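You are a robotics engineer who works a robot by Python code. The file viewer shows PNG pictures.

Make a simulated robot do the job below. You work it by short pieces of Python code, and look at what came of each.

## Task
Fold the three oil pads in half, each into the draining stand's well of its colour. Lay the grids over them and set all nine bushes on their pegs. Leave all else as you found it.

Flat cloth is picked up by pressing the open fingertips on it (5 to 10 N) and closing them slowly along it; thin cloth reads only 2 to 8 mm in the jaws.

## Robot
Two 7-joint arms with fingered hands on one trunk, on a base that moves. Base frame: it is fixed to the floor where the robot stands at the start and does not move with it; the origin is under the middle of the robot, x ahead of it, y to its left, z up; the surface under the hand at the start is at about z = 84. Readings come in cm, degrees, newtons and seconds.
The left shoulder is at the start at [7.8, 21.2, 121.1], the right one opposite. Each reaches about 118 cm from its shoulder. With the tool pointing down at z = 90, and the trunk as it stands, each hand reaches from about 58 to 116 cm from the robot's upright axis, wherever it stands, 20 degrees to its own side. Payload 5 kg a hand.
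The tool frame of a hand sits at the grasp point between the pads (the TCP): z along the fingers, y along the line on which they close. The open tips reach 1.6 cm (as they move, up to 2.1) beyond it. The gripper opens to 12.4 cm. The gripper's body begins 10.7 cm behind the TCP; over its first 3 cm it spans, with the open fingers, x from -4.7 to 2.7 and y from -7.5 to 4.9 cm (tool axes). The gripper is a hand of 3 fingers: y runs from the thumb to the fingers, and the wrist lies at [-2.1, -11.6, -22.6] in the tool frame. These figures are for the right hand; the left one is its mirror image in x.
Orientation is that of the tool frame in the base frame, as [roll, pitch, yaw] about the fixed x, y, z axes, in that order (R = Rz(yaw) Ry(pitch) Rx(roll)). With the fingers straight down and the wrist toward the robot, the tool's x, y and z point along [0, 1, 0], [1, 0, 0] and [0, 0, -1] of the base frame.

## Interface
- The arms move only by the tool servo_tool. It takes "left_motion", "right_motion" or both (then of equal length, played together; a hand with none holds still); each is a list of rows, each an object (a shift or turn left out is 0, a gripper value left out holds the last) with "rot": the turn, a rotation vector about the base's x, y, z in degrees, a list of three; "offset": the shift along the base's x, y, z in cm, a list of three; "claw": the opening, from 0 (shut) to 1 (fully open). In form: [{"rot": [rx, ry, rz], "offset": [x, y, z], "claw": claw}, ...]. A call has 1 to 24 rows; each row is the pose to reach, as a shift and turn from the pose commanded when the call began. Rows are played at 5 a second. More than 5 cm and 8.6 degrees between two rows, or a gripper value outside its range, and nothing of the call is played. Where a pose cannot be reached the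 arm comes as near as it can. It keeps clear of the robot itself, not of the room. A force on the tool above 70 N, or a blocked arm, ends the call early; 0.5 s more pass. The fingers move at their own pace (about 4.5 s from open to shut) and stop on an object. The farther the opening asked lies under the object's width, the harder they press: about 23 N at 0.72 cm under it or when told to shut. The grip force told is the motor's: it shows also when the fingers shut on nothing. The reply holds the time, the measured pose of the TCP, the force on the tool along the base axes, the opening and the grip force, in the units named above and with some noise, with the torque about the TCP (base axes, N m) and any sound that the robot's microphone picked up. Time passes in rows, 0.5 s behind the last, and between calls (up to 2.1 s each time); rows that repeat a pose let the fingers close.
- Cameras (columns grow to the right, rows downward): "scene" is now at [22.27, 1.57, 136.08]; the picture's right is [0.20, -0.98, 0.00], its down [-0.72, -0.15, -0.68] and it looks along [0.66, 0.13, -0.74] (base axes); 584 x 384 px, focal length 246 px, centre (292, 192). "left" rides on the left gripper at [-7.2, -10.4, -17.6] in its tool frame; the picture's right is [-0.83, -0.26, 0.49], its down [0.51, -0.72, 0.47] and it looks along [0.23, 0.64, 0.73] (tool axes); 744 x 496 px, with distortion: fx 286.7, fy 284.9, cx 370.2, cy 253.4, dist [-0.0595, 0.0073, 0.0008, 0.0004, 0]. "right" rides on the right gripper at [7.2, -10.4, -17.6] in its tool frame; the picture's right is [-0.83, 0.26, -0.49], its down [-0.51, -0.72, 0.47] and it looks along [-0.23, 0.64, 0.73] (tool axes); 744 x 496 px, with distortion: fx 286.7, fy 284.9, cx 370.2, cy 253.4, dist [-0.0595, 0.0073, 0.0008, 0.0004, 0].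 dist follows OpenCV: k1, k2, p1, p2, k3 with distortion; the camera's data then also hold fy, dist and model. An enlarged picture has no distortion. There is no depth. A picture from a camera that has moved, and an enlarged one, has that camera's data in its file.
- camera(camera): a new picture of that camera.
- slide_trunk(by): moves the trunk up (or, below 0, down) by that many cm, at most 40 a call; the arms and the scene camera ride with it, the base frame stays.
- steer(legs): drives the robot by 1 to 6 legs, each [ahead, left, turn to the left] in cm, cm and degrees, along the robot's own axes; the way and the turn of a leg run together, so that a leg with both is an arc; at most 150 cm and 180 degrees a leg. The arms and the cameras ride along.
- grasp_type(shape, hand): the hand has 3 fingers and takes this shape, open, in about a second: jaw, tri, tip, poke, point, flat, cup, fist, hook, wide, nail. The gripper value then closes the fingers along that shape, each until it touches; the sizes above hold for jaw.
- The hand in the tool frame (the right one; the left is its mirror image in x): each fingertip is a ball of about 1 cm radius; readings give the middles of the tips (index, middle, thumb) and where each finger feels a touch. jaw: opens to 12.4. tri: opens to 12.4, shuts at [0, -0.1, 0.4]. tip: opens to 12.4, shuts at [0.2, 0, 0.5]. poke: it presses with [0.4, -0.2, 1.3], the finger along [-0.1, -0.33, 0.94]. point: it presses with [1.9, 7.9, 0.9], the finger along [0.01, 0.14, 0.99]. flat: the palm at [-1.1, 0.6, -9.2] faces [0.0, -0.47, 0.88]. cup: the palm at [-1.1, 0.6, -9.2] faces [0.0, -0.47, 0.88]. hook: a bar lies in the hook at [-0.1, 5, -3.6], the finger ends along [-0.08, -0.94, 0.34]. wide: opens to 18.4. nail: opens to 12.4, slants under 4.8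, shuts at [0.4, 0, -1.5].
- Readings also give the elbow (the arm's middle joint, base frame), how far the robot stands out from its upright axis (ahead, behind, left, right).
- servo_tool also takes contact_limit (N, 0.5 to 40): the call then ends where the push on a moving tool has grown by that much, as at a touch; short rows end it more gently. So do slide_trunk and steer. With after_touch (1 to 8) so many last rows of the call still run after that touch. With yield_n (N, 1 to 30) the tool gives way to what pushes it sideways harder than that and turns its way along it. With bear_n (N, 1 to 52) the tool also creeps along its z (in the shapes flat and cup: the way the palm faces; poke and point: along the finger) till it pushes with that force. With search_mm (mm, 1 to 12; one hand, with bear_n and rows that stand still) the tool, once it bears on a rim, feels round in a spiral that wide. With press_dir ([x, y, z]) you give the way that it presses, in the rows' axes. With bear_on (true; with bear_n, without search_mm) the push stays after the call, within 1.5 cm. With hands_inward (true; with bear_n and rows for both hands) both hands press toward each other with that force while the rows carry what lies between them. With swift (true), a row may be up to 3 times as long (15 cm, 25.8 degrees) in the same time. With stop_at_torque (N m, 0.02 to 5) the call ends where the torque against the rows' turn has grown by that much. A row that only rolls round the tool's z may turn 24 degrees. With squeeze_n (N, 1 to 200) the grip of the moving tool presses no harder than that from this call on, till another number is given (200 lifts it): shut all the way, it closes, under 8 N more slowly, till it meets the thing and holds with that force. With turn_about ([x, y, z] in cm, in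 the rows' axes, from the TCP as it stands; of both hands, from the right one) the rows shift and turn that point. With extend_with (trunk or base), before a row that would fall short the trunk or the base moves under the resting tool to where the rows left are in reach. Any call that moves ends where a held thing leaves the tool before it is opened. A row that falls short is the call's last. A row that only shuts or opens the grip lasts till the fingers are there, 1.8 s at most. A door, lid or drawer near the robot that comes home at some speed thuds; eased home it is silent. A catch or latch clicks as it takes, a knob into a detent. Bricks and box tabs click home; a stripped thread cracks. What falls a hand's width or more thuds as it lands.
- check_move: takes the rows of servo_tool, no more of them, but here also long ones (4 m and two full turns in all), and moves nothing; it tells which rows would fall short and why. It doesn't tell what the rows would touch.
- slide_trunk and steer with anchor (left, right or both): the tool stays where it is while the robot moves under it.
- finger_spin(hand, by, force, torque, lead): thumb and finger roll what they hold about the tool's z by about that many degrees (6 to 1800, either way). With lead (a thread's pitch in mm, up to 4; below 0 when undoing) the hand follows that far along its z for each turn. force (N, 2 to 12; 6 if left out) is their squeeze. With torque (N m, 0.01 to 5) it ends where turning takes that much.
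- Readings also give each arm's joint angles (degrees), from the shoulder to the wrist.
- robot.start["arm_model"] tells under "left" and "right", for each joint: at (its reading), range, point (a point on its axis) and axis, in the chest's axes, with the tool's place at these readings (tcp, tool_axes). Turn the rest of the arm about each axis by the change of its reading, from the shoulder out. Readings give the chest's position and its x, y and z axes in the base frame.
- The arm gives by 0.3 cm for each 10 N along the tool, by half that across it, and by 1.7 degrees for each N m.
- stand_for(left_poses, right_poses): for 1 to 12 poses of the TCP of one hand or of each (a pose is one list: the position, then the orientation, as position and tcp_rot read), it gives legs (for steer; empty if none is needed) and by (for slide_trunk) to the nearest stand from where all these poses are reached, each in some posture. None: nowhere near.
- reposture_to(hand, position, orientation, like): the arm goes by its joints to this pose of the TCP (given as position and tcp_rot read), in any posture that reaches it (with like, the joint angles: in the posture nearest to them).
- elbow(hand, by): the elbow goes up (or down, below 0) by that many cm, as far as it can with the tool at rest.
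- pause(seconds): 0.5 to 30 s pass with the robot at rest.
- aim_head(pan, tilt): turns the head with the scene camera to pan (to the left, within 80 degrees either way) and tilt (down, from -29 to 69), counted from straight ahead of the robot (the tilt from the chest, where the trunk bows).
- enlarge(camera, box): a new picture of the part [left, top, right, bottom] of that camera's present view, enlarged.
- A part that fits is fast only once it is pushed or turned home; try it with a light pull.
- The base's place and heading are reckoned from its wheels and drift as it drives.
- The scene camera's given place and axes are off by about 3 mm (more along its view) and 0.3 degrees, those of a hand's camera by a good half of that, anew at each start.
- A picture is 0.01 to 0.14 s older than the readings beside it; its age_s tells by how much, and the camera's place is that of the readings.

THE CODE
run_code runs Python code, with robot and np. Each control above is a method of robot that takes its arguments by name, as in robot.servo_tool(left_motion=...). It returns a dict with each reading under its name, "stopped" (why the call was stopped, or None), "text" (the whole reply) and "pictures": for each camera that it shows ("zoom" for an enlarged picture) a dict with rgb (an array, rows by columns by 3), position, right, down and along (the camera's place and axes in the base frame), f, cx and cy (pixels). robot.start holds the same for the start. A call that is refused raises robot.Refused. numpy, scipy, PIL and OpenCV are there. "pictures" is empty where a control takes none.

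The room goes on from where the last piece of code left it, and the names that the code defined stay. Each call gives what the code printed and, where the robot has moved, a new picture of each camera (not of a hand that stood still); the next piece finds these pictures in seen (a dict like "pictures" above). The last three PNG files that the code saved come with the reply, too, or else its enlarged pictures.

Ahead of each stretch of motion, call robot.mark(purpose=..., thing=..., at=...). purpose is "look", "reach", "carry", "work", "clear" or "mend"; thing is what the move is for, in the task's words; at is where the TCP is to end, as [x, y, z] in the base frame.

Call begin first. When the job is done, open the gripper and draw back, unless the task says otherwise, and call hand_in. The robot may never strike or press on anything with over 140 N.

Request:
begin()

```text
The code runs in /workdir/runs/start0.
time_s: 0.0
left_position: [55.52, 61.18, 105.03]
left_tcp_rot: [-179.8, 0.2, 89.8]
left_contact_force: [0.0, 0.0, 0.0]
left_ft_torque: [0.0, 0.0, 0.0]
left_width: 12.36
left_grasp_force: 0.0
left_shape: jaw
left_fingertips: [[-1.01, 7.09, 0.43], [1.6, 7.11, 0.44], [-0.02, -7.2, 0.19]]
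left_joint angles: [26.3, 61.2, 37.7, 114.3, 68.1, -93.7, 5.2]
left_elbow: [9.5, 64.19, 99.8]
right_position: [74.52, 3.78, 100.29]
right_tcp_rot: [-179.8, -0.4, 90.0]
right_contact_force: [0.0, 0.0, 0.0]
right_ft_torque: [0.0, 0.0, 0.0]
right_width: 12.36
right_grasp_force: 0.1
right_shape: jaw
right_fingertips: [[0.89, 7.16, 0.33], [-1.66, 7.16, 0.46], [-0.03, -7.22, 0.17]]
right_joint angles: [102.3, 25.6, -67.4, 108.3, 43.4, -97.6, 69.5]
right_elbow: [50.8, -38.89, 109.3]
trunk travel left (down, up): [-40.6, 15.8]
robot x, y, heading: [-0.29, -0.08, 0.3]
stands out: [84.0, 27.0, 73.0, 47.0]
chest position: [6.0, 0.0, 122.03]
chest axes: [[0.8719, 0.0, -0.4897], [0.0, 1.0, 0.0], [0.4897, 0.0, 0.8719]]
head pan, tilt: [11.4, 47.5]
at 0 s; pictures: scene, right, left
```

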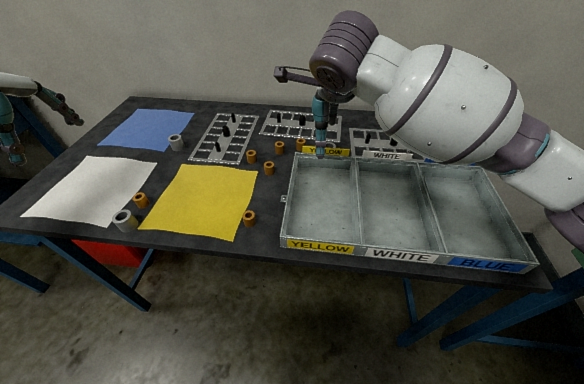

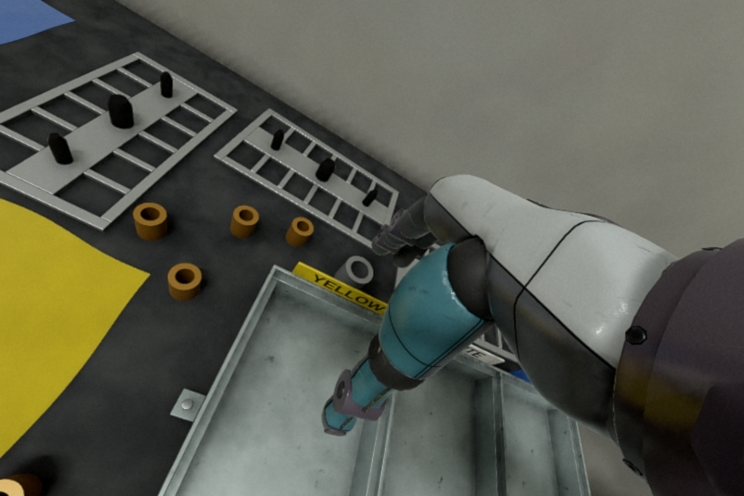

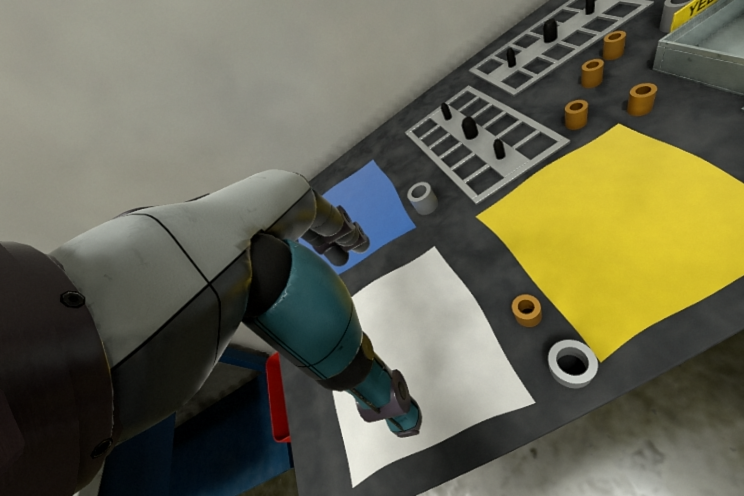

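```python
import numpy as np, cv2, os
from PIL import Image
print(robot.start.keys())
print(robot.start['text'])
print(robot.start['arm_model'])
for k,v in robot.start['pictures'].items():
    print(k,{a:(b if a!='rgb' else b.shape) for a,b in v.items()})
Z={}
Z['a']=robot.enlarge(camera='scene',box=[0,80,292,272])['pictures']['zoom']
Z['b']=robot.enlarge(camera='scene',box=[170,90,390,235])['pictures']['zoom']
Z['c']=robot.enlarge(camera='scene',box=[270,100,560,290])['pictures']['zoom']
for k,v in Z.items():
    print(k,{a:(b if a!='rgb' else b.shape) for a,b in v.items()})
```

```text
dict_keys(['stopped', 'text', 'time_s', 'left_position', 'left_tcp_rot', 'left_contact_force', 'left_ft_torque', 'left_width', 'left_grasp_force', 'left_shape', 'left_fingertips', 'left_joint angles', 'left_elbow', 'right_position', 'right_tcp_rot', 'right_contact_force', 'right_ft_torque', 'right_width', 'right_grasp_force', 'right_shape', 'right_fingertips', 'right_joint angles', 'right_elbow', 'trunk travel left (down, up)', 'robot x, y, heading', 'stands out', 'chest position', 'chest axes', 'head pan, tilt', 'pictures', 'arm_model'])
time_s: 0.0
left_position: [55.52, 61.18, 105.03]
left_tcp_rot: [-179.8, 0.2, 89.8]
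left_contact_force: [0.0, 0.0, 0.0]
left_ft_torque: [0.0, 0.0, 0.0]
left_width: 12.36
left_grasp_force: 0.0
left_shape: jaw
left_fingertips: [[-1.01, 7.09, 0.43], [1.6, 7.11, 0.44], [-0.02, -7.2, 0.19]]
left_joint angles: [26.3, 61.2, 37.7, 114.3, 68.1, -93.7, 5.2]
left_elbow: [9.5, 64.19, 99.8]
right_position: [74.52, 3.78, 100.29]
right_tcp_rot: [-179.8, -0.4, 90.0]
right_contact_force: [0.0, 0.0, 0.0]
right_ft_torque: [0.0, 0.0, 0.0]
right_width: 12.36
right_grasp_force: 0.1
right_shape: jaw
right_fingertips: [[0.89, 7.16, 0.33], [-1.66, 7.16, 0.46], [-0.03, -7.22, 0.17]]
right_joint angles: [102.3, 25.6, -67.4, 108.3, 43.4, -97.6, 69.5]
right_elbow: [50.8, -38.89, 109.3]
trunk travel left (down, up): [-40.6, 15.8]
robot x, y, heading: [-0.29, -0.08, 0.3]
stands out: [84.0, 27.0, 73.0, 47.0]
chest position: [6.0, 0.0, 122.03]
chest axes: [[0.8719, 0.0, -0.4897], [0.0, 1.0, 0.0], [0.4897, 0.0, 0.8719]]
head pan, tilt: [11.4, 47.5]
{'left': {'at': [26.26, 61.24, 37.74, 114.27, 68.14, -93.68, 5.19], 'range': [[-66.0, 170.0], [-23.0, 147.0], [-147.0, 147.0], [2.0, 144.0], [-164.0, 164.0], [-115.0, 115.0], [-172.0, 172.0]], 'point': [[2.0, 12.79, 0.0], [2.0, 21.17, 0.0], [5.05, 33.75, -6.19], [13.88, 64.17, -17.66], [20.11, 66.18, -4.63], [30.4, 63.42, 23.44], [35.43, 63.39, 21.22]], 'axis': [[0.0, -1.0, 0.0], [0.8968, 0.0, 0.4424], [-0.2129, -0.8766, 0.4315], [0.8556, -0.3805, -0.351], [-0.3427, 0.0918, -0.9349], [-0.0416, -0.9957, -0.0826], [-0.9146, 0.0047, 0.4043]], 'slides': [False, False, False, False, False, False, False], 'tcp': [51.49, 61.17, 9.39], 'tool_axes': [[0.005, 1.0, -0.0002], [0.8733, -0.0042, 0.4872], [0.4872, -0.0026, -0.8733]]}, 'right': {'at': [102.31, 25.64, -67.45, 108.3, 43.45, -97.55, 69.51], 'range': [[-66.0, 170.0], [-23.0, 147.0], [-147.0, 147.0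], [2.0, 144.0], [-164.0, 164.0], [-115.0, 115.0], [-172.0, 172.0]], 'point': [[2.0, -12.8, 0.0], [2.0, -21.17, 0.0], [14.64, -27.38, 2.76], [45.24, -38.89, 10.85], [48.83, -26.33, 17.34], [49.32, 1.48, 28.64], [54.35, 1.52, 26.41]], 'axis': [[0.0, -1.0, 0.0], [0.2133, 0.0, -0.977], [0.8808, -0.4328, 0.1922], [-0.3591, -0.3457, 0.8669], [0.0165, 0.9264, 0.3763], [0.381, -0.3538, 0.8542], [0.9143, 0.0064, -0.4051]], 'slides': [False, False, False, False, False, False, False], 'tcp': [70.4, 3.8, 14.58], 'tool_axes': [[-0.0043, 1.0, 0.0062], [0.8738, 0.0007, 0.4864], [0.4863, 0.0075, -0.8737]]}}
scene {'position': array([ 22.27,   1.57, 136.08]), 'right': array([ 0.198 , -0.9802,  0.    ]), 'down': array([-0.7228, -0.146 , -0.6755]), 'along': array([ 0.6621,  0.1338, -0.7374]), 'f': 246.4, 'cx': 292.0, 'cy': 192.0, 'age_s': 0.049, 'rgb': (384, 584, 3)}
right {'position': array([ 64.16,  10.83, 118.01]), 'right': array([ 0.2644, -0.8329,  0.4863]), 'down': array([-0.7221, -0.5052, -0.4727]), 'along': array([ 0.6393, -0.2261, -0.735 ]), 'f': 286.7, 'cx': 370.2, 'cy': 253.4, 'fy': 284.9, 'dist': array([-0.0595,  0.0073,  0.0008,  0.0004,  0.    ]), 'model': 'radial', 'age_s': 0.045, 'rgb': (496, 744, 3)}
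left {'position': array([ 45.12,  53.98, 122.73]), 'right': array([-0.2656, -0.8309, -0.4888]), 'down': array([-0.7207,  0.5079, -0.4718]), 'along': array([ 0.6404,  0.227 , -0.7337]), 'f': 286.7, 'cx': 370.2, 'cy': 253.4, 'fy': 284.9, 'dist': array([-0.0595,  0.0073,  0.0008,  0.0004,  0.    ]), 'model': 'radial', 'age_s': 0.029, 'rgb': (496, 744, 3)}
a {'position': array([ 22.27,   1.57, 136.08]), 'right': array([ 0.198 , -0.9802,  0.    ]), 'down': array([-0.7228, -0.146 , -0.6755]), 'along': array([ 0.6621,  0.1338, -0.7374]), 'f': 492.8, 'cx': 584.0, 'cy': 224.0, 'age_s': 0.049, 'rgb': (384, 584, 3)}
b {'position': array([ 22.27,   1.57, 136.08]), 'right': array([ 0.198 , -0.9802,  0.    ]), 'down': array([-0.7228, -0.146 , -0.6755]), 'along': array([ 0.6621,  0.1338, -0.7374]), 'f': 652.6, 'cx': 323.8, 'cy': 270.1, 'age_s': 0.049, 'rgb': (384, 584, 3)}
c {'position': array([ 22.27,   1.57, 136.08]), 'right': array([ 0.198 , -0.9802,  0.    ]), 'down': array([-0.7228, -0.146 , -0.6755]), 'along': array([ 0.6621,  0.1338, -0.7374]), 'f': 496.2, 'cx': 44.3, 'cy': 186.0, 'age_s': 0.049, 'rgb': (384, 584, 3)}
at 0 s; pictures: 002_zoom.png, 003_zoom.png, 004_zoom.png
```

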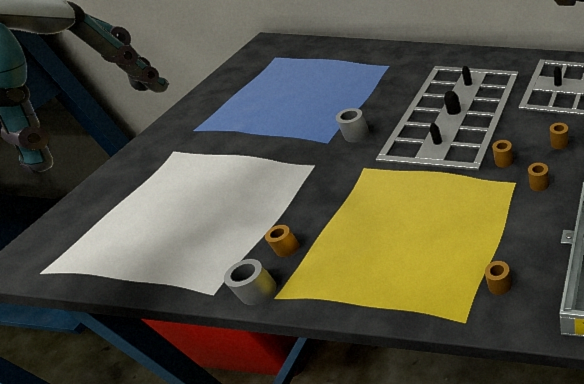

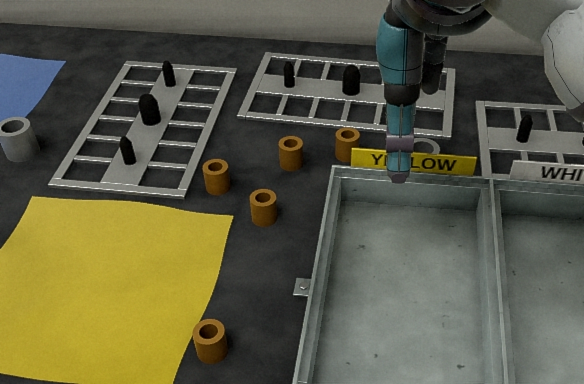

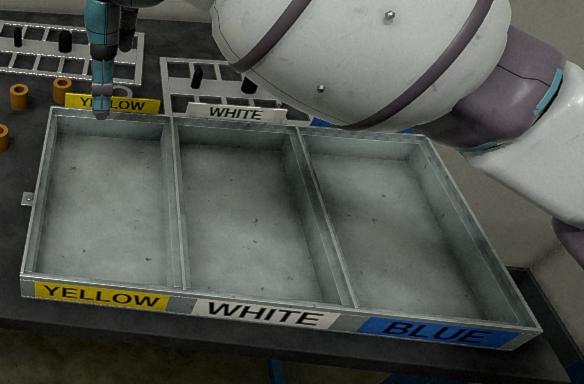

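```python
from scipy.spatial.transform import Rotation as Rot
np.set_printoptions(precision=2,suppress=True,linewidth=160)
def Kof(c):
    return np.array([[c['f'],0,c['cx']],[0,c.get('fy',c['f']),c['cy']],[0,0,1.]])
def Rof(c): return np.array([c['right'],c['down'],c['along']],float)
def ray(c,u,v):
    if c.get('dist') is not None:
        p=cv2.undistortPointsIter(np.array([[[u,v]]],float),Kof(c),np.array(c['dist'],float),None,None,(cv2.TERM_CRITERIA_COUNT|cv2.TERM_CRITERIA_EPS,100,1e-9))[0,0]
    else:
        p=np.array([(u-c['cx'])/c['f'],(v-c['cy'])/c.get('fy',c['f'])])
    d=Rof(c).T@np.array([p[0],p[1],1.]); return d/np.linalg.norm(d)
def hit(c,u,v,z):
    d=ray(c,u,v); o=np.array(c['position'],float); return o+d*(z-o[2])/d[2]
def proj(c,P):
    P=np.atleast_2d(np.array(P,float)); q=(P-np.array(c['position']))@Rof(c).T
    x=q[:,0]/q[:,2]; y=q[:,1]/q[:,2]
    if c.get('dist') is not None:
        k1,k2,p1,p2,k3=c['dist']; r2=x*x+y*y; s=1+k1*r2+k2*r2*r2+k3*r2**3
        x,y=x*s+2*p1*x*y+p2*(r2+2*x*x), y*s+p1*(r2+2*y*y)+2*p2*x*y
    uv=np.stack([c['f']*x+c['cx'],c.get('fy',c['f'])*y+c['cy']],1)
    uv[q[:,2]<=0]=-1e4
    return uv
def tri(obs):
    A=np.zeros((3,3));b=np.zeros(3)
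    for c,u,v in obs:
        d=ray(c,u,v);M=np.eye(3)-np.outer(d,d);A+=M;b+=M@np.array(c['position'])
    P=np.linalg.solve(A,b)
    res=[np.linalg.norm(np.cross(P-np.array(c['position']),ray(c,u,v))) for c,u,v in obs]
    return P,np.array(res)
def ortho(c,x0,x1,y0,y1,z,s=8,grid=5):
    # picture: up=+x, left=+y
    xs=x1-(np.arange(int((x1-x0)*s))+0.5)/s; ys=y1-(np.arange(int((y1-y0)*s))+0.5)/s
    X,Y=np.meshgrid(xs,ys,indexing='ij')
    uv=proj(c,np.stack([X.ravel(),Y.ravel(),np.full(X.size,z)],1)).astype(np.float32)-0.5*0
    im=cv2.remap(np.ascontiguousarray(c['rgb']),uv[:,0].reshape(X.shape),uv[:,1].reshape(X.shape),cv2.INTER_CUBIC)
    if grid:
        ov=im.copy()
        for x in np.arange(np.ceil(x0/grid)*grid,x1,grid):
            r=int((x1-x)*s); cv2.line(ov,(0,r),(im.shape[1],r),(0,255,255),1)
        for y in np.arange(np.ceil(y0/grid)*grid,y1,grid):
            r=int((y1-y)*s); cv2.line(ov,(r,0),(r,im.shape[0]),(0,255,255),1)
        im=cv2.addWeighted(im,0.75,ov,0.25,0)
        for x in np.arange(np.ceil(x0/grid)*grid,x1,grid):
            r=int((x1-x)*s); cv2.putText(im,'%g'%x,(1,r-1),0,0.35,(255,0,0),1)
        for y in np.arange(np.ceil(y0/grid)*grid,y1,grid):
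            r=int((y1-y)*s); cv2.putText(im,'%g'%y,(r+1,10),0,0.35,(255,0,0),1)
    return im
def save(im,n): Image.fromarray(im).save(n)
S0=robot.start['pictures']
save(ortho(S0['scene'],35,115,-55,85,84,s=8),'o1.png')
save(ortho(S0['right'],35,115,-55,85,84,s=8),'o2.png')
save(ortho(S0['left'],35,115,-55,85,84,s=8),'o3.png')
```

```text
at 0 s; pictures: o1.png, o2.png, o3.png
```

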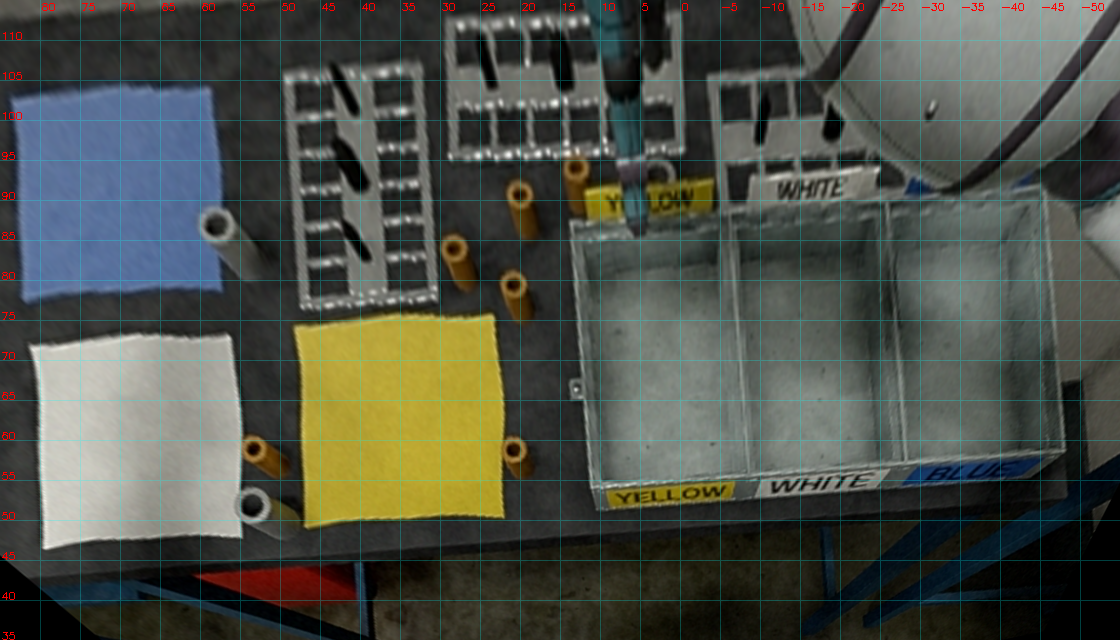

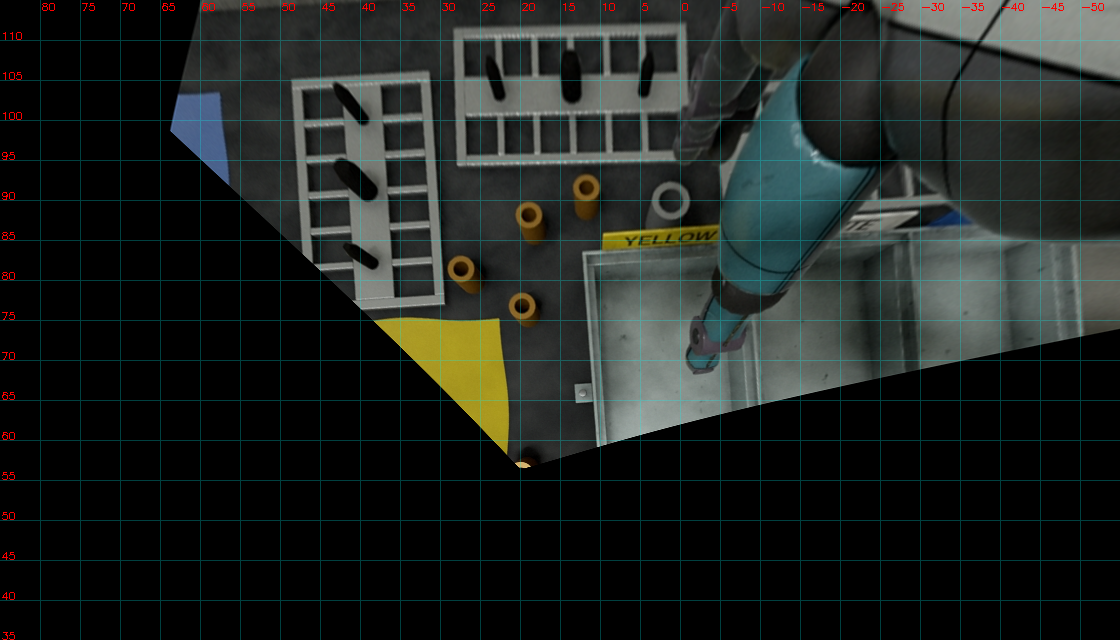

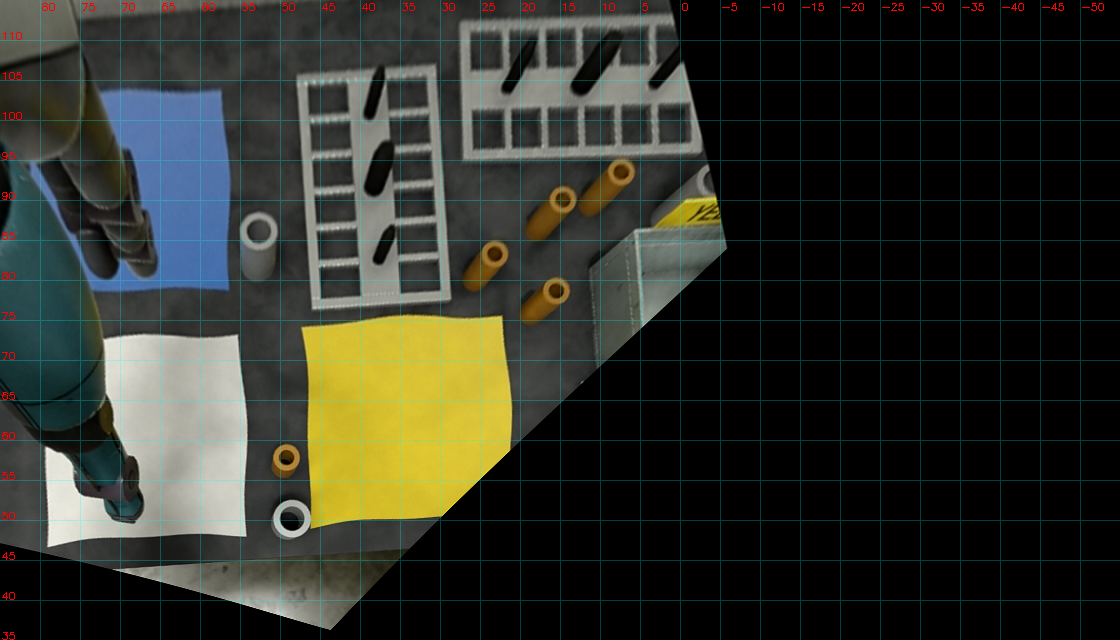

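```python
def zoom(cam,box): return robot.enlarge(camera=cam,box=list(box))['pictures']['zoom']
Z['r1']=zoom('right',[0,40,270,220])
Z['r2']=zoom('right',[200,90,440,250])
Z['r3']=zoom('right',[150,240,450,440])
for k in ['r1','r2','r3']:
    print(k,{a:(b if a!='rgb' else b.shape) for a,b in Z[k].items()})
```

```text
r1 {'position': array([ 64.16,  10.83, 118.01]), 'right': array([ 0.26, -0.83,  0.49]), 'down': array([-0.72, -0.51, -0.47]), 'along': array([ 0.64, -0.23, -0.73]), 'f': 674.0, 'cx': 981.5, 'cy': 575.2, 'age_s': 0.045, 'rgb': (500, 744, 3)}
r2 {'position': array([ 64.16,  10.83, 118.01]), 'right': array([ 0.26, -0.83,  0.49]), 'down': array([-0.72, -0.51, -0.47]), 'along': array([ 0.64, -0.23, -0.73]), 'f': 852.2, 'cx': 529.9, 'cy': 510.4, 'age_s': 0.045, 'rgb': (500, 744, 3)}
r3 {'position': array([ 64.16,  10.83, 118.01]), 'right': array([ 0.26, -0.83,  0.49]), 'down': array([-0.72, -0.51, -0.47]), 'along': array([ 0.64, -0.23, -0.73]), 'f': 672.3, 'cx': 550.0, 'cy': 33.2, 'age_s': 0.045, 'rgb': (500, 744, 3)}
at 0 s; pictures: 005_zoom.png, 006_zoom.png, 007_zoom.png
```

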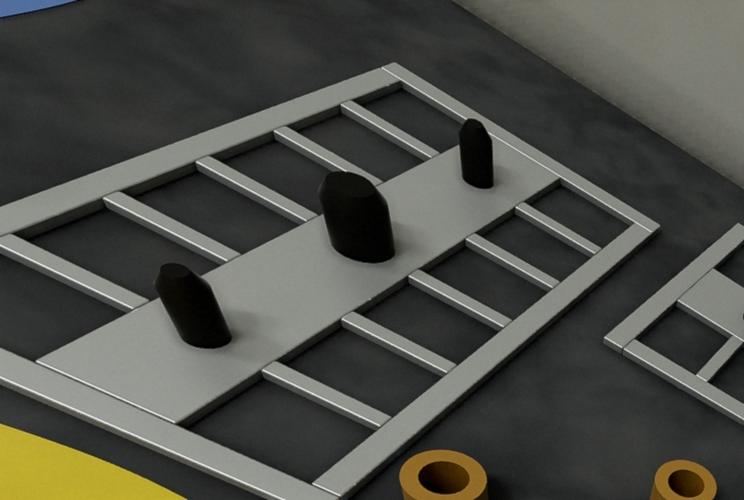

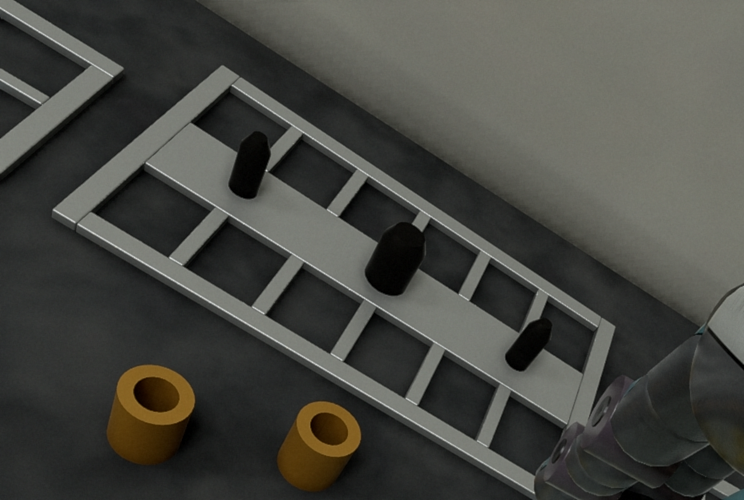

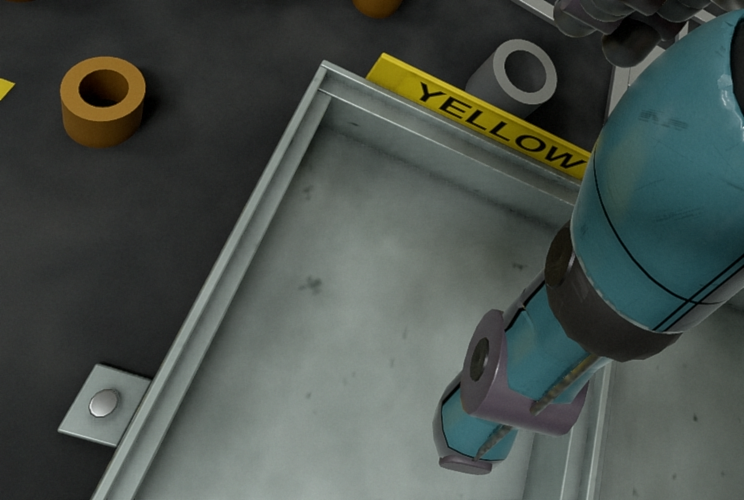

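```python
Z['s1']=zoom('scene',[275,135,395,215])
Z['s2']=zoom('scene',[270,190,390,270])
Z['s3']=zoom('scene',[430,200,550,280])
```

```text
at 0 s; pictures: 008_zoom.png, 009_zoom.png, 010_zoom.png
```

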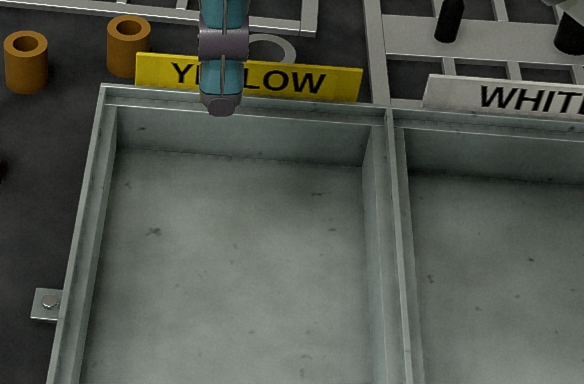

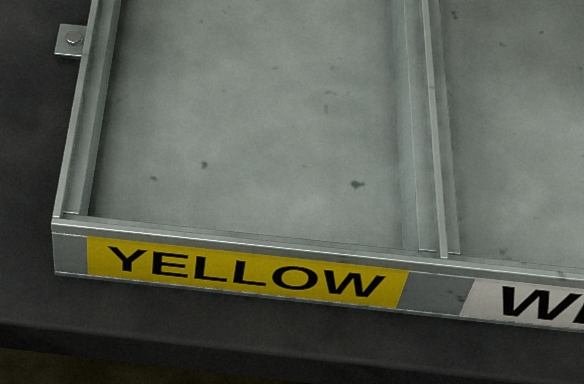

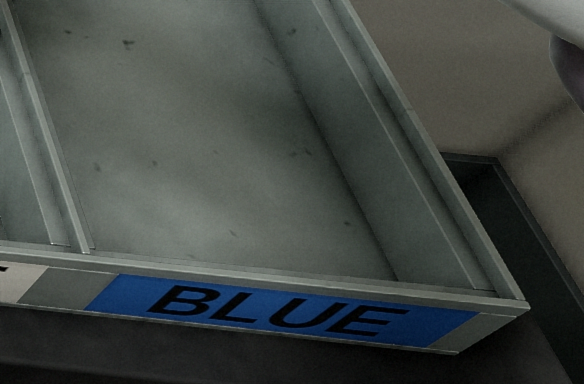

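```python
Z['l1']=zoom('left',[564,0,744,120])
Z['l2']=zoom('left',[390,70,600,210])
Z['l3']=zoom('left',[470,270,650,410])
```

```text
at 0 s; pictures: 011_zoom.png, 012_zoom.png, 013_zoom.png
```

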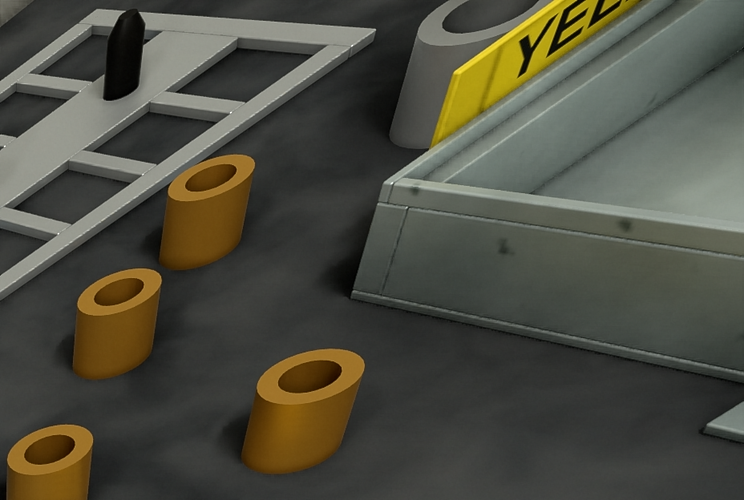

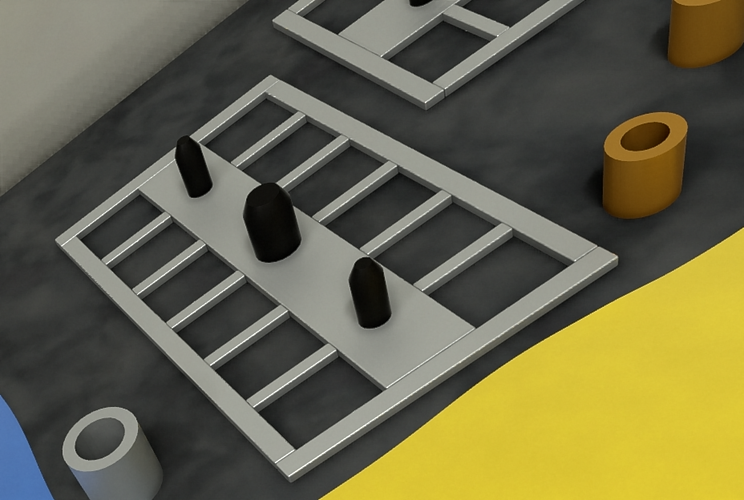

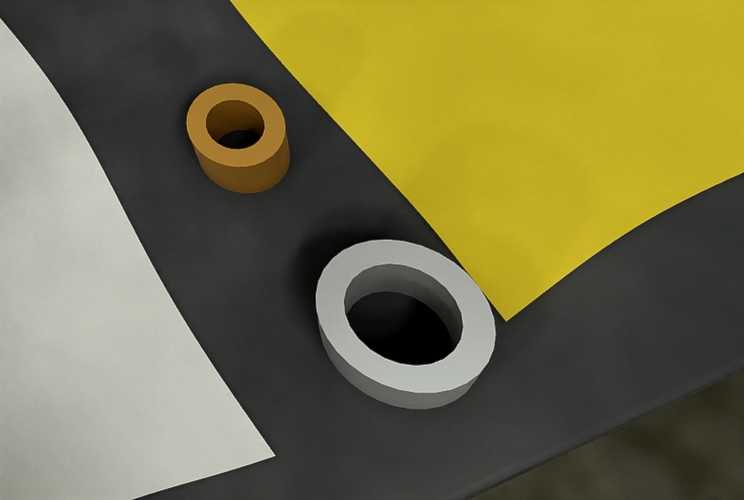

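```python
def T(name,*obs):
    P,r=tri([(Z[k],u,v) for k,u,v in obs]); print(name,P,r); return P
T('stand FL top',('s1',101,84),('r3',323,62),('l1',384,181))
T('label top left',('s1',136,53),('r3',384,53),('l1',455,71))
T('bush top',('r3',103,88),('l1',310,376),('b',263,197))
T('bush top2',('r2',156,393),('l1',119,291),('b',291,143),('s1',26,42))
T('bush top3',('r2',329,429),('l1',211,177),('s1',129,26))
T('bush top4',('r1',444,477),('l2',646,136),('b',216,166))
T('gray far',('r3',525,71),('s1',268,50))
T('gray mid',('l2',100,438),('a',349,116))
T('gray near',('l3',405,315),('a',243,272))
T('orange near',('l3',236,124),('a',278,233))
T('gridA far right',('r1',660,228),('l2',272,76),('b',237,68))
T('gridA far left',('r1',393,63),('l2',56,240),('b',126,61))
T('gridA near right',('l2',618,258),('b',184,193))
T('gridA near left',('l2',291,477),('b',49,184))
T('gridA peg mid top',('r1',346,184),('l2',267,191),('b',146,97))
T('gridA peg near top',('r1',173,270),('l2',365,262),('b',124,139))
T('gridA peg far top',('r1',473,122),('l2',185,138),('b',167,62))
T('gridB near left',('r2',53,213),('l2',427,104),('b',237,116))
T('yellow FR',('r3',15,83),('b',233,216))
T('yellow NL',('l3',506,321),('a',275,298))
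T('white NR',('l3',275,456),('a',214,295))
```

```text
stand FL top [80.53 12.14 89.19] [0.21 0.27 0.15]
label top left [80.98 10.03 91.59] [0.24 0.27 0.1 ]
bush top [75.4  19.03 87.57] [0.24 0.04 0.24]
bush top2 [85.61 18.33 87.7 ] [0.32 0.04 0.13 0.17]
bush top3 [88.63 11.78 87.76] [0.29 0.1  0.21]
bush top4 [79.66 25.92 87.49] [0.24 0.02 0.24]
gray far [86.1   2.44 89.07] [0.1 0.1]
gray mid [81.03 52.74 88.52] [0.11 0.11]
gray near [49.42 49.06 88.26] [0.08 0.08]
orange near [56.51 49.58 87.43] [0.09 0.09]
gridA far right [105.08  31.08  84.87] [0.42 0.04 0.44]
gridA far left [103.98  48.    84.85] [0.35 0.08 0.42]
gridA near right [76.52 29.43 85.27] [0.16 0.16]
gridA near left [75.32 46.09 85.07] [0.01 0.01]
gridA peg mid top [90.15 38.52 88.63] [0.33 0.09 0.35]
gridA peg near top [81.58 38.03 88.36] [0.24 0.12 0.29]
gridA peg far top [99.15 39.13 88.5 ] [0.27 0.06 0.29]
gridB near left [93.61 27.66 84.82] [0.38 0.03 0.36]
yellow FR [75.15 22.8  84.14] [0.27 0.27]
yellow NL [48.77 46.27 84.45] [0.07 0.07]
white NR [47.77 54.23 84.26] [0.09 0.09]
at 0 s; pictures: none, as the robot has not moved
```

```python
AM=robot.start['arm_model']
def fk(hand,q,chest=None,full=False):
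    m=AM[hand]; R=np.eye(3); t=np.zeros(3); pts=[];axs=[]
    for i in range(7):
        p=np.array(m['point'][i]);a=np.array(m['axis'][i]);a=a/np.linalg.norm(a)
        pts.append(R@p+t);axs.append(R@a)
        Ri=Rot.from_rotvec(a*np.radians(q[i]-m['at'][i])).as_matrix()
        t=R@(p-Ri@p)+t; R=R@Ri
    tcp=R@np.array(m['tcp'])+t; Rt=R@np.array(m['tool_axes']).T
    cp,cR=chest if chest is not None else (np.array(robot.start['chest position']),np.array(robot.start['chest axes']).T)
    if full: return cR@tcp+cp,cR@Rt,np.array(pts)@cR.T+cp,np.array(axs)@cR.T
    return cR@tcp+cp,cR@Rt
for h in ['left','right']:
    p,R,pts,axs=fk(h,robot.start[h+'_joint angles'],full=True); print(p,R,pts,sep='\n')
# stand corners from the scene camera
for n,k,u,v in [('FL','s1',101,84),('NL','s2',52,217),('NR','s3',530,304),('FR','c',426,136),('div1 far','s1',389,110),('div1 near','s2',444,258),('div2 near','s3',86,253)]:
    print(n,hit(Z[k],u,v,89.2))
for n,k,u,v in [('NL bottom','s2',54,274),('NR bottom','s3',457,353)]:
    print(n,hit(Z[k],u,v,84.2))
for n,k,u,v in [('floor FL','s1',116,150),('floor FR','s1',362,167)]:
    print(n,hit(Z[k],u,v,84.5))
for n,pts in dict(yellow=[(275,298),(467,323),(516,183),(363,168)],white=[(40,273),(214,295),(315,165),(174,152)],blue=[(193,130),(328,143),(390,66),(274,58)]).items():
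    P=np.array([hit(Z['a'],u,v,84.3) for u,v in pts]); print(n,P[:,:2].tolist(),P.mean(0))
Z['t1']=zoom('scene',[0,200,292,384]);Z['t2']=zoom('scene',[292,200,584,384])
```

```text
[ 55.5   61.14 104.98]
[[ 0.  1. -0.]
 [ 1. -0. -0.]
 [-0. -0. -1.]]
[[  7.74  12.79 121.05]
 [  7.74  21.17 121.05]
 [  7.38  33.75 114.15]
 [  9.47  64.15  99.8 ]
 [ 21.28  66.16 108.12]
 [ 43.99  63.39 127.56]
 [ 47.29  63.36 123.16]]
[ 74.53   3.82 100.31]
[[-0.    1.   -0.  ]
 [ 1.    0.    0.01]
 [ 0.01 -0.   -1.  ]]
[[  7.74 -12.8  121.05]
 [  7.74 -21.17 121.05]
 [ 20.12 -27.37 117.26]
 [ 50.77 -38.86 109.33]
 [ 57.07 -26.3  113.24]
 [ 63.02   1.5  122.88]
 [ 66.31   1.54 118.48]]
FL [80.43 12.33 89.2 ]
NL [51.07 10.11 89.2 ]
NR [ 55.02 -43.32  89.2 ]
FR [ 84.41 -40.84  89.2 ]
div1 far [81.45 -5.52 89.2 ]
div1 near [52.46 -7.71 89.2 ]
div2 near [ 53.84 -25.35  89.2 ]
NL bottom [50.96 10.17 84.2 ]
NR bottom [ 55.18 -43.72  84.2 ]
floor FL [79.72 11.15 84.5 ]
floor FR [81.24 -4.69 84.5 ]
yellow [[48.77688660820908, 46.41515445873572], [50.13690551097763, 21.567148621959273], [75.09247257020819, 22.944977299944878], [73.64267249272277, 47.8110240803984]] [61.91 34.68 84.3 ]
white [[46.18912100732271, 78.8842711141778], [47.6600724116, 54.21772876861774], [72.79043206290784, 55.70076008367781], [71.15295614566162, 80.25971921755455]] [59.45 67.27 84.3 ]
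blue [[76.97045315520447, 81.49810764826954], [78.32197654155719, 56.70810611425174], [103.38593126703898, 57.88959032768892], [101.58889245194138, 82.77392742240916]] [90.07 69.72 84.3 ]
at 0 s; pictures: 014_zoom.png, 015_zoom.png
```

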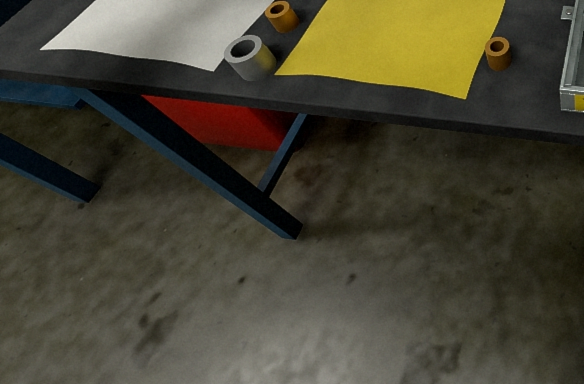

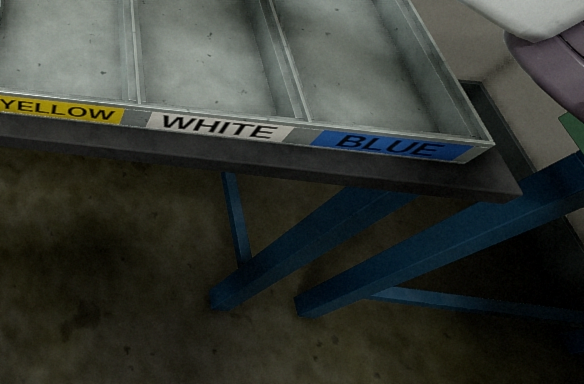

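```python
from scipy.optimize import least_squares
def Rdown(yawy,tilt_vec=None):
    # tool z down, tool y along heading yawy (deg)
    a=np.radians(yawy); y=np.array([np.cos(a),np.sin(a),0]); z=np.array([0,0,-1.]); R=np.stack([np.cross(y,z),y,z],1)
    if tilt_vec is not None: R=Rot.from_rotvec(np.radians(tilt_vec)).as_matrix()@R
    return R
def rpy(R): return Rot.from_matrix(R).as_euler('xyz',degrees=True)
def Rrpy(r): return Rot.from_euler('xyz',r,degrees=True).as_matrix()
CH0=(np.array(robot.start['chest position']),np.array(robot.start['chest axes']).T)
def chest_at(bx,by,bh,dz=0):
    Rz=Rot.from_euler('z',bh-0.3,degrees=True).as_matrix()
    return (Rz@(CH0[0]-np.array([-0.29,-0.08,0]))+np.array([bx,by,dz]),Rz@CH0[1])
def ik(hand,p,R,chest,q0=None,w=0.02):
    rg=np.array(AM[hand]['range']); mid=rg.mean(1); half=(rg[:,1]-rg[:,0])/2
    if q0 is None: q0=np.array([70,35,-30,100,40,-60,0.])
    q0=np.clip(q0,rg[:,0]+1,rg[:,1]-1)
    def f(q):
        pp,RR=fk(hand,q,chest)
        return np.r_[pp-p,np.degrees(Rot.from_matrix(RR@R.T).as_rotvec())*0.5,w*((q-mid)/half)**3*3]
    s=least_squares(f,q0,bounds=(rg[:,0],rg[:,1]),max_nfev=80)
    r=f(s.x); return s.x,np.linalg.norm(r[:6]),np.min(np.minimum(s.x-rg[:,0],rg[:,1]-s.x))
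for xr in [52,60,70,80,90,100]:
  for yr in [-18,0,18]:
    out=[]
    for h,yaw in [('left',-90),('right',90)]:
        q,e,mg=ik(h,np.array([xr,yr,86.]),Rdown(yaw),chest_at(0,0,0))
        el=fk(h,q,chest_at(0,0,0),True)[2][3]
        out.append('%s e%.1f m%3.0f %s el%s'%(h[0],e,mg,np.round(q).astype(int),np.round(el).astype(int)))
    print(xr,yr,' | '.join(out))
for n,k,u,v in [('leftbench leg','t1',97,200),('table leg L','t1',297,238),('table leg R','t2',215,308),('right bench leg','t2',300,316)]:
    print(n,hit(Z[k],u,v,0))
print('table near right corner',hit(Z['t2'],521,195,84.2),'edge',hit(Z['t2'],0,122,84.2),hit(Z['t1'],0,70,84.2))
```

```text
52 -18 l e0.0 m 28 [ 92  24 -77 116  70 -65  -3] el[ 49  37 101] | r e0.0 m 18 [ 73  65 -54 126  94 -65 -40] el[ 25 -63 106]
52 0 l e0.0 m 19 [ 80  44 -62 125  78 -69 -18] el[38 52 99] | r e0.0 m 19 [ 80  43 -62 125  78 -69 -19] el[ 38 -52  99]
52 18 l e0.0 m 18 [ 73  65 -53 126  94 -65 -40] el[ 26  63 106] | r e0.0 m 28 [ 91  23 -77 116  70 -65  -3] el[ 48 -37 101]
60 -18 l e0.0 m 39 [ 93  22 -74 105  76 -65 -13] el[ 50  35 102] | r e0.0 m 30 [ 81  58 -58 114  97 -68 -45] el[ 31 -60 105]
60 0 l e0.0 m 30 [ 83  40 -61 114  82 -70 -26] el[ 41  49 100] | r e0.0 m 30 [ 83  39 -61 114  82 -70 -27] el[ 40 -49  99]
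60 18 l e0.0 m 30 [ 81  59 -58 114  97 -68 -45] el[ 31  61 106] | r e0.0 m 40 [ 94  21 -75 104  76 -64 -14] el[ 50 -36 102]
70 -18 l e0.0 m 41 [ 96  18 -73  89  83 -64 -26] el[ 51  32 104] | r e0.0 m 44 [ 89  51 -63  98 100 -71 -52] el[ 37 -56 106]
70 0 l e0.0 m 43 [ 87  34 -61  98  86 -72 -36] el[ 44  45 101] | r e0.0 m 43 [ 87  33 -61  98  86 -72 -37] el[ 44 -45 100]
70 18 l e0.0 m 43 [ 87  51 -60  98  99 -72 -52] el[ 37  56 105] | r e0.0 m 40 [ 96  17 -74  88  83 -64 -27] el[ 51 -32 104]
80 -18 l e0.0 m 34 [ 99  11 -72  69  90 -66 -40] el[ 53  27 106] | r e0.0 m 39 [ 94  41 -63  79 101 -76 -61] el[ 43 -50 106]
80 0 l e0.0 m 42 [ 93  27 -63  79  91 -73 -48] el[ 49  40 103] | r e0.0 m 43 [ 95  27 -65  78  92 -72 -48] el[ 49 -40 104]
80 18 l e0.0 m 39 [ 93  42 -63  79 101 -76 -60] el[ 43  50 106] | r e0.0 m 34 [ 99  11 -72  68  90 -66 -41] el[ 53 -27 106]
90 -18 l e0.0 m 22 [104  -1 -68  38  94 -70 -59] el[ 55  17 110] | r e0.0 m 35 [100  29 -64  53 102 -80 -73] el[ 49 -41 108]
90 0 l e0.0 m 40 [100  17 -64  53  96 -75 -62] el[ 53  32 107] | r e0.0 m 39 [100  16 -65  53  96 -75 -62] el[ 53 -32 107]
90 18 l e0.0 m 35 [100  29 -64  54 102 -80 -72] el[ 50  42 108] | r e0.0 m 21 [104  -2 -68  37  95 -70 -60] el[ 54 -17 110]
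100 -18 l e4.9 m  7 [111 -12 -82   9 115 -66 -78] el[ 54   8 115] | r e2.3 m  7 [109   8 -53   9  91 -84 -94] el[ 55 -25 115]
100 0 l e2.3 m  7 [109  -2 -49   9  85 -78 -86] el[ 55  16 115] | r e2.4 m  7 [109  -3 -50   9  85 -78 -86] el[ 55 -16 115]
100 18 l e2.2 m  7 [109   9 -53   9  90 -84 -94] el[ 56  25 115] | r e5.0 m  7 [110 -13 -71   9 104 -66 -78] el[ 54  -8 115]
leftbench leg [ 45.55 141.91   0.  ]
table leg L [47.56 82.7   0.  ]
table leg R [ 57.09 -43.62   0.  ]
right bench leg [ 59.37 -63.13   0.  ]
table near right corner [ 52.5  -48.02  84.2 ] edge [49.98  7.17 84.2 ] [42.49 80.92 84.2 ]
at 0 s; pictures: none, as the robot has not moved
```

```python
from scipy.spatial.transform import Slerp, RotationSpline
from scipy.interpolate import CubicSpline, PchipInterpolator
ST=dict(robot.start); LOG=[]
PICS=dict(robot.start['pictures'])
def upd(r):
    global ST
    for k,v in r.items():
        if k not in('pictures','text'): ST[k]=v
    for k,v in r.get('pictures',{}).items(): PICS[k]=v
    LOG.append({k:v for k,v in r.items() if k!='pictures'})
    return r
def pose(h): return np.array(ST[h+'_position'],float),Rrpy(ST[h+'_tcp_rot'])
def show(r=None,hands=('left','right')):
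    if r is not None and r.get('stopped'): print('STOPPED:',r['stopped'])
    for h in hands:
        print(h,'p',ST[h+'_position'],'r',ST[h+'_tcp_rot'],'F',ST[h+'_contact_force'],'T',ST[h+'_ft_torque'],'w',ST[h+'_width'],'g',ST[h+'_grasp_force'],'q',ST[h+'_joint angles'])
    print('base',ST['robot x, y, heading'],'t',ST['time_s'])
    if r is not None:
        known=('time_s','left_p','left_t','left_c','left_ft_','left_w','left_g','left_s','left_fingertips','left_j','left_e','right_p','right_t','right_c','right_ft_','right_w','right_g','right_s','right_fingertips','right_j','right_e','trunk travel','robot x','stands out','chest','head pan')
        for l in r['text'].split('\n'):
            if not l.startswith(known): print('  >',l)
def dense(h,wps,N=400):
    # wps: list of (p,R or None); smooth path through them
    p0,R0=pose(h); P=[p0];Rs=[R0]
    for p,R in wps:
        P.append(np.array(p,float)); Rs.append(Rs[-1] if R is None else R)
    return np.array(P),Rs
def plan(paths,claws=None,v=4.2,w=7.5,nmin=3,ease=(True,True),hold=0):
    # paths: {hand:[(p,R),...]} with the same number of waypoints for each hand; claws: {hand:(c0,c1,t0,t1)} or value
    D={h:dense(h,w_) for h,w_ in paths.items()}
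    n=len(next(iter(D.values()))[0])
    seg=np.zeros(n-1)
    for h,(P,Rs) in D.items():
        for i in range(n-1):
            seg[i]=max(seg[i],np.linalg.norm(P[i+1]-P[i])/v,np.degrees(Rot.from_matrix(Rs[i+1]@Rs[i].T).magnitude())/w,0.05)
    kn=np.r_[0,np.cumsum(seg)]
    u=np.linspace(0,kn[-1],600); F={}
    for h,(P,Rs) in D.items():
        pi=PchipInterpolator(kn,P) if n>2 else (lambda t,P=P:P[0]+np.outer(np.atleast_1d(t)/kn[-1],P[1]-P[0]))
        F[h]=(pi,Slerp(kn,Rot.from_matrix(np.array(Rs))))
    ds=np.zeros(599)
    for h,(pi,sl) in F.items():
        pp=pi(u); rr=sl(np.clip(u,0,kn[-1]))
        ds=np.maximum(ds,np.maximum(np.linalg.norm(np.diff(pp,axis=0),axis=1)/v,np.degrees((rr[1:]*rr[:-1].inv()).magnitude())/w))
    s=np.r_[0,np.cumsum(ds+1e-9)]; L=s[-1]
    N=nmin
    while True:
        wt=np.ones(N)
        if ease[0]: wt=np.minimum(wt,(np.arange(N)+0.8)/2.5)
        if ease[1]: wt=np.minimum(wt,(np.arange(N)[::-1]+0.6)/2.8)
        if wt.sum()>=L: break
        N+=1
    ss=np.cumsum(wt)/wt.sum()*L; uu=np.clip(np.interp(ss,s,u),0,kn[-1])
    out={}
    for h,(pi,sl) in F.items():
        p0,R0=pose(h); rows=[]
        for i,t in enumerate(uu):
            row={'offset':[round(float(a),3) for a in np.ravel(pi(t))-p0],'rot':[round(float(a),3) for a in np.degrees((sl(t)*Rot.from_matrix(R0).inv()).as_rotvec())]}
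            c=(claws or {}).get(h)
            if c is not None:
                if np.isscalar(c): row['claw']=float(c)
                else:
                    f=np.clip(((i+1)/N-c[2])/(c[3]-c[2]),0,1); row['claw']=float(c[0]+(c[1]-c[0])*f)
            rows.append(row)
        rows+= [dict(rows[-1]) for _ in range(hold)]
        out[h+'_motion']=rows
    return out
def rebase(rows,prev):
    p=np.array(prev.get('offset',[0,0,0]));R=Rot.from_rotvec(np.radians(prev.get('rot',[0,0,0])));o=[]
    for r in rows:
        r=dict(r); r['offset']=(np.array(r.get('offset',[0,0,0]))-p).tolist(); r['rot']=np.degrees((Rot.from_rotvec(np.radians(r.get('rot',[0,0,0])))*R.inv()).as_rotvec()).tolist(); o.append(r)
    return o
def play(m,**kw):
    n=len(next(iter(m.values()))); k=int(np.ceil(n/24)); sz=int(np.ceil(n/k)); r=None
    for i in range(0,n,sz):
        part={h:(rows[i:i+sz] if i==0 else rebase(rows[i:i+sz],rows[i-1])) for h,rows in m.items()}
        r=upd(robot.servo_tool(**part,**kw))
        if r['stopped']: break
    return r
def chk(m):
    n=len(next(iter(m.values())))
    if n>24:
        idx=np.unique(np.linspace(0,n-1,24).round().astype(int)); m={h:[rows[i] for i in idx] for h,rows in m.items()}
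    r=robot.check_move(**m); print(n,'rows:',r['text']); return r
def uvec(a): return np.array([np.cos(np.radians(a)),np.sin(np.radians(a)),0])
cY=np.array([61.9,34.55,0]); aY=3.3
pL=cY-8.5*uvec(aY); pR=cY+8.5*uvec(aY)
m=plan({'left':[(pL+[0,5,96],Rdown(aY-80)),(pL+[0,0,89.5],Rdown(aY-90))],'right':[(pR+[0,-5,96.5],Rdown(aY+80)),(pR+[0,0,89.5],Rdown(aY+90))]},claws={'left':0.44,'right':0.44})
chk(m)
for h,p,a in [('left',pL,aY-90),('right',pR,aY+90),('left',pR,aY-90),('right',pL,aY+90)]:
    q,e,mg=ik(h,p+[0,0,86],Rdown(a),CH0); print(h,p,q,e,mg)
```

```text
16 rows: every row is in reach
left fingertips at the last pose, as now bent (base frame): [[52.9, 26.9, 89.1], [55.4, 27.1, 89.0], [53.0, 41.2, 89.3]]
right fingertips at the last pose, as now bent (base frame): [[69.1, 42.1, 89.1], [71.6, 42.3, 89.0], [70.8, 27.9, 89.3]]
left [53.41 34.06  0.  ] [ 56.77  76.94 -36.23 116.5  107.48 -67.07 -60.11] 3.4492519229693706e-05 27.5043210556519
right [70.39 35.04  0.  ] [101.32  -2.02 -78.9   68.11  86.31 -60.67 -29.67] 6.232734929422634e-05 20.97952744781492
left [70.39 35.04  0.  ] [ 84.    60.77 -55.76  90.08 107.06 -76.05 -66.29] 8.325046336849649e-05 38.94682782327132
right [53.41 34.06  0.  ] [ 98.24   4.44 -83.09  96.79  72.05 -60.34  -4.04] 3.254135085338137e-05 27.443634491530098
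at 0 s; pictures: scene
```

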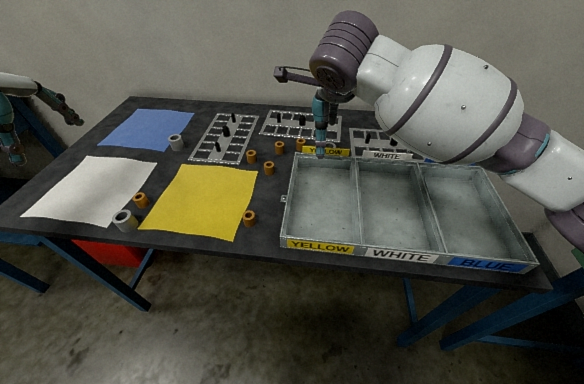

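```python
robot.mark(purpose='reach',thing='yellow oil pad',at=[float(pR[0]),float(pR[1]),86.2])
r=play(m); show(r)
print(ST['left_fingertips'],ST['right_fingertips'])
```

```text
left p [53.39, 34.02, 89.43] r [179.8, 0.0, 3.4] F [-0.1, 0.4, -0.1] T [-0.06, -0.01, 0.02] w 5.42 g 0.0 q [40.6, 55.0, -1.0, 117.6, 95.0, -94.1, -52.9]
right p [70.34, 35.07, 89.44] r [-179.8, -0.1, -176.8] F [-0.1, -0.2, 0.0] T [0.03, -0.02, -0.01] w 5.42 g 0.0 q [101.7, -2.4, -75.1, 69.2, 84.5, -64.6, -28.1]
base [-0.29, -0.08, 0.3] t 3.7
  > left joints allow a turn about the tool's z of: [110.0, -120.0]
  > right joints allow a turn about the tool's z of: [70.0, -60.0]
[[-0.8, 3.7, 0.49], [1.52, 3.66, 0.49], [0.07, -3.82, 0.26]] [[0.84, 3.68, 0.51], [-1.47, 3.71, 0.42], [0.03, -3.75, 0.29]]
at 4 s; pictures: scene, right, left
```

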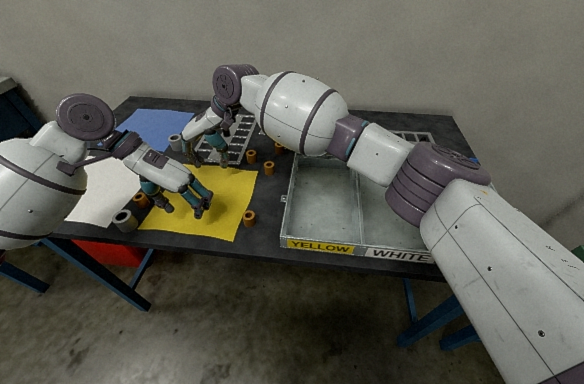

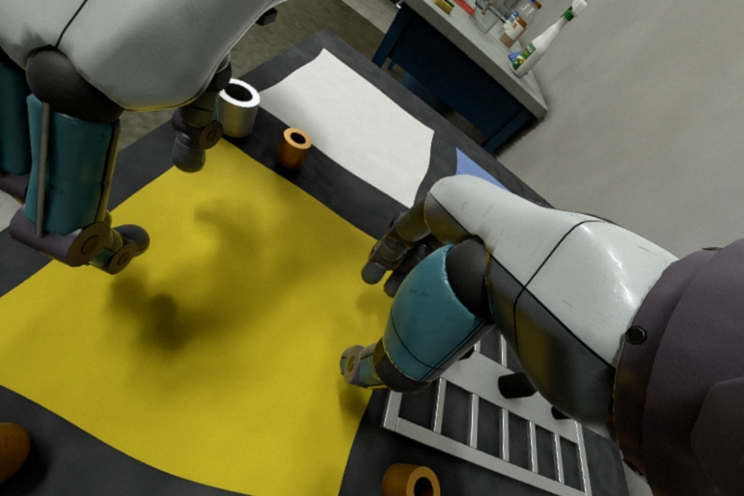

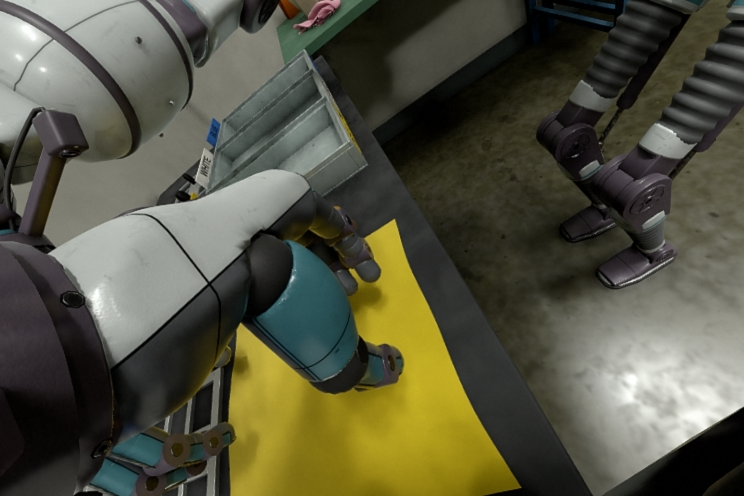

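```python
def mark_pts(im,pts,x1,y1,s,col=(255,0,0)):
    for p in pts: cv2.drawMarker(im,(int(round((y1-p[1])*s)),int(round((x1-p[0])*s))),col,cv2.MARKER_CROSS,10,1)
    return im
def tips(h):
    p,R=pose(h); return np.array(ST[h+'_fingertips'])@R.T+p
def views(box,z,cams=('scene','right','left'),s=12,pts=None,name='o1.png',grid=5,src=None):
    ims=[]
    for c in cams:
        cc=c if isinstance(c,dict) else (src or seen)[c]
        im=ortho(cc,*box,z,s=s,grid=grid)
        if pts is not None: mark_pts(im,pts,box[1],box[3],s)
        ims.append(im)
    save(np.hstack(ims),name)
views((44,80,17,53),84.3,pts=np.vstack([tips('left'),tips('right')]),s=13)
```

```text
at 4 s; pictures: o1.png
```

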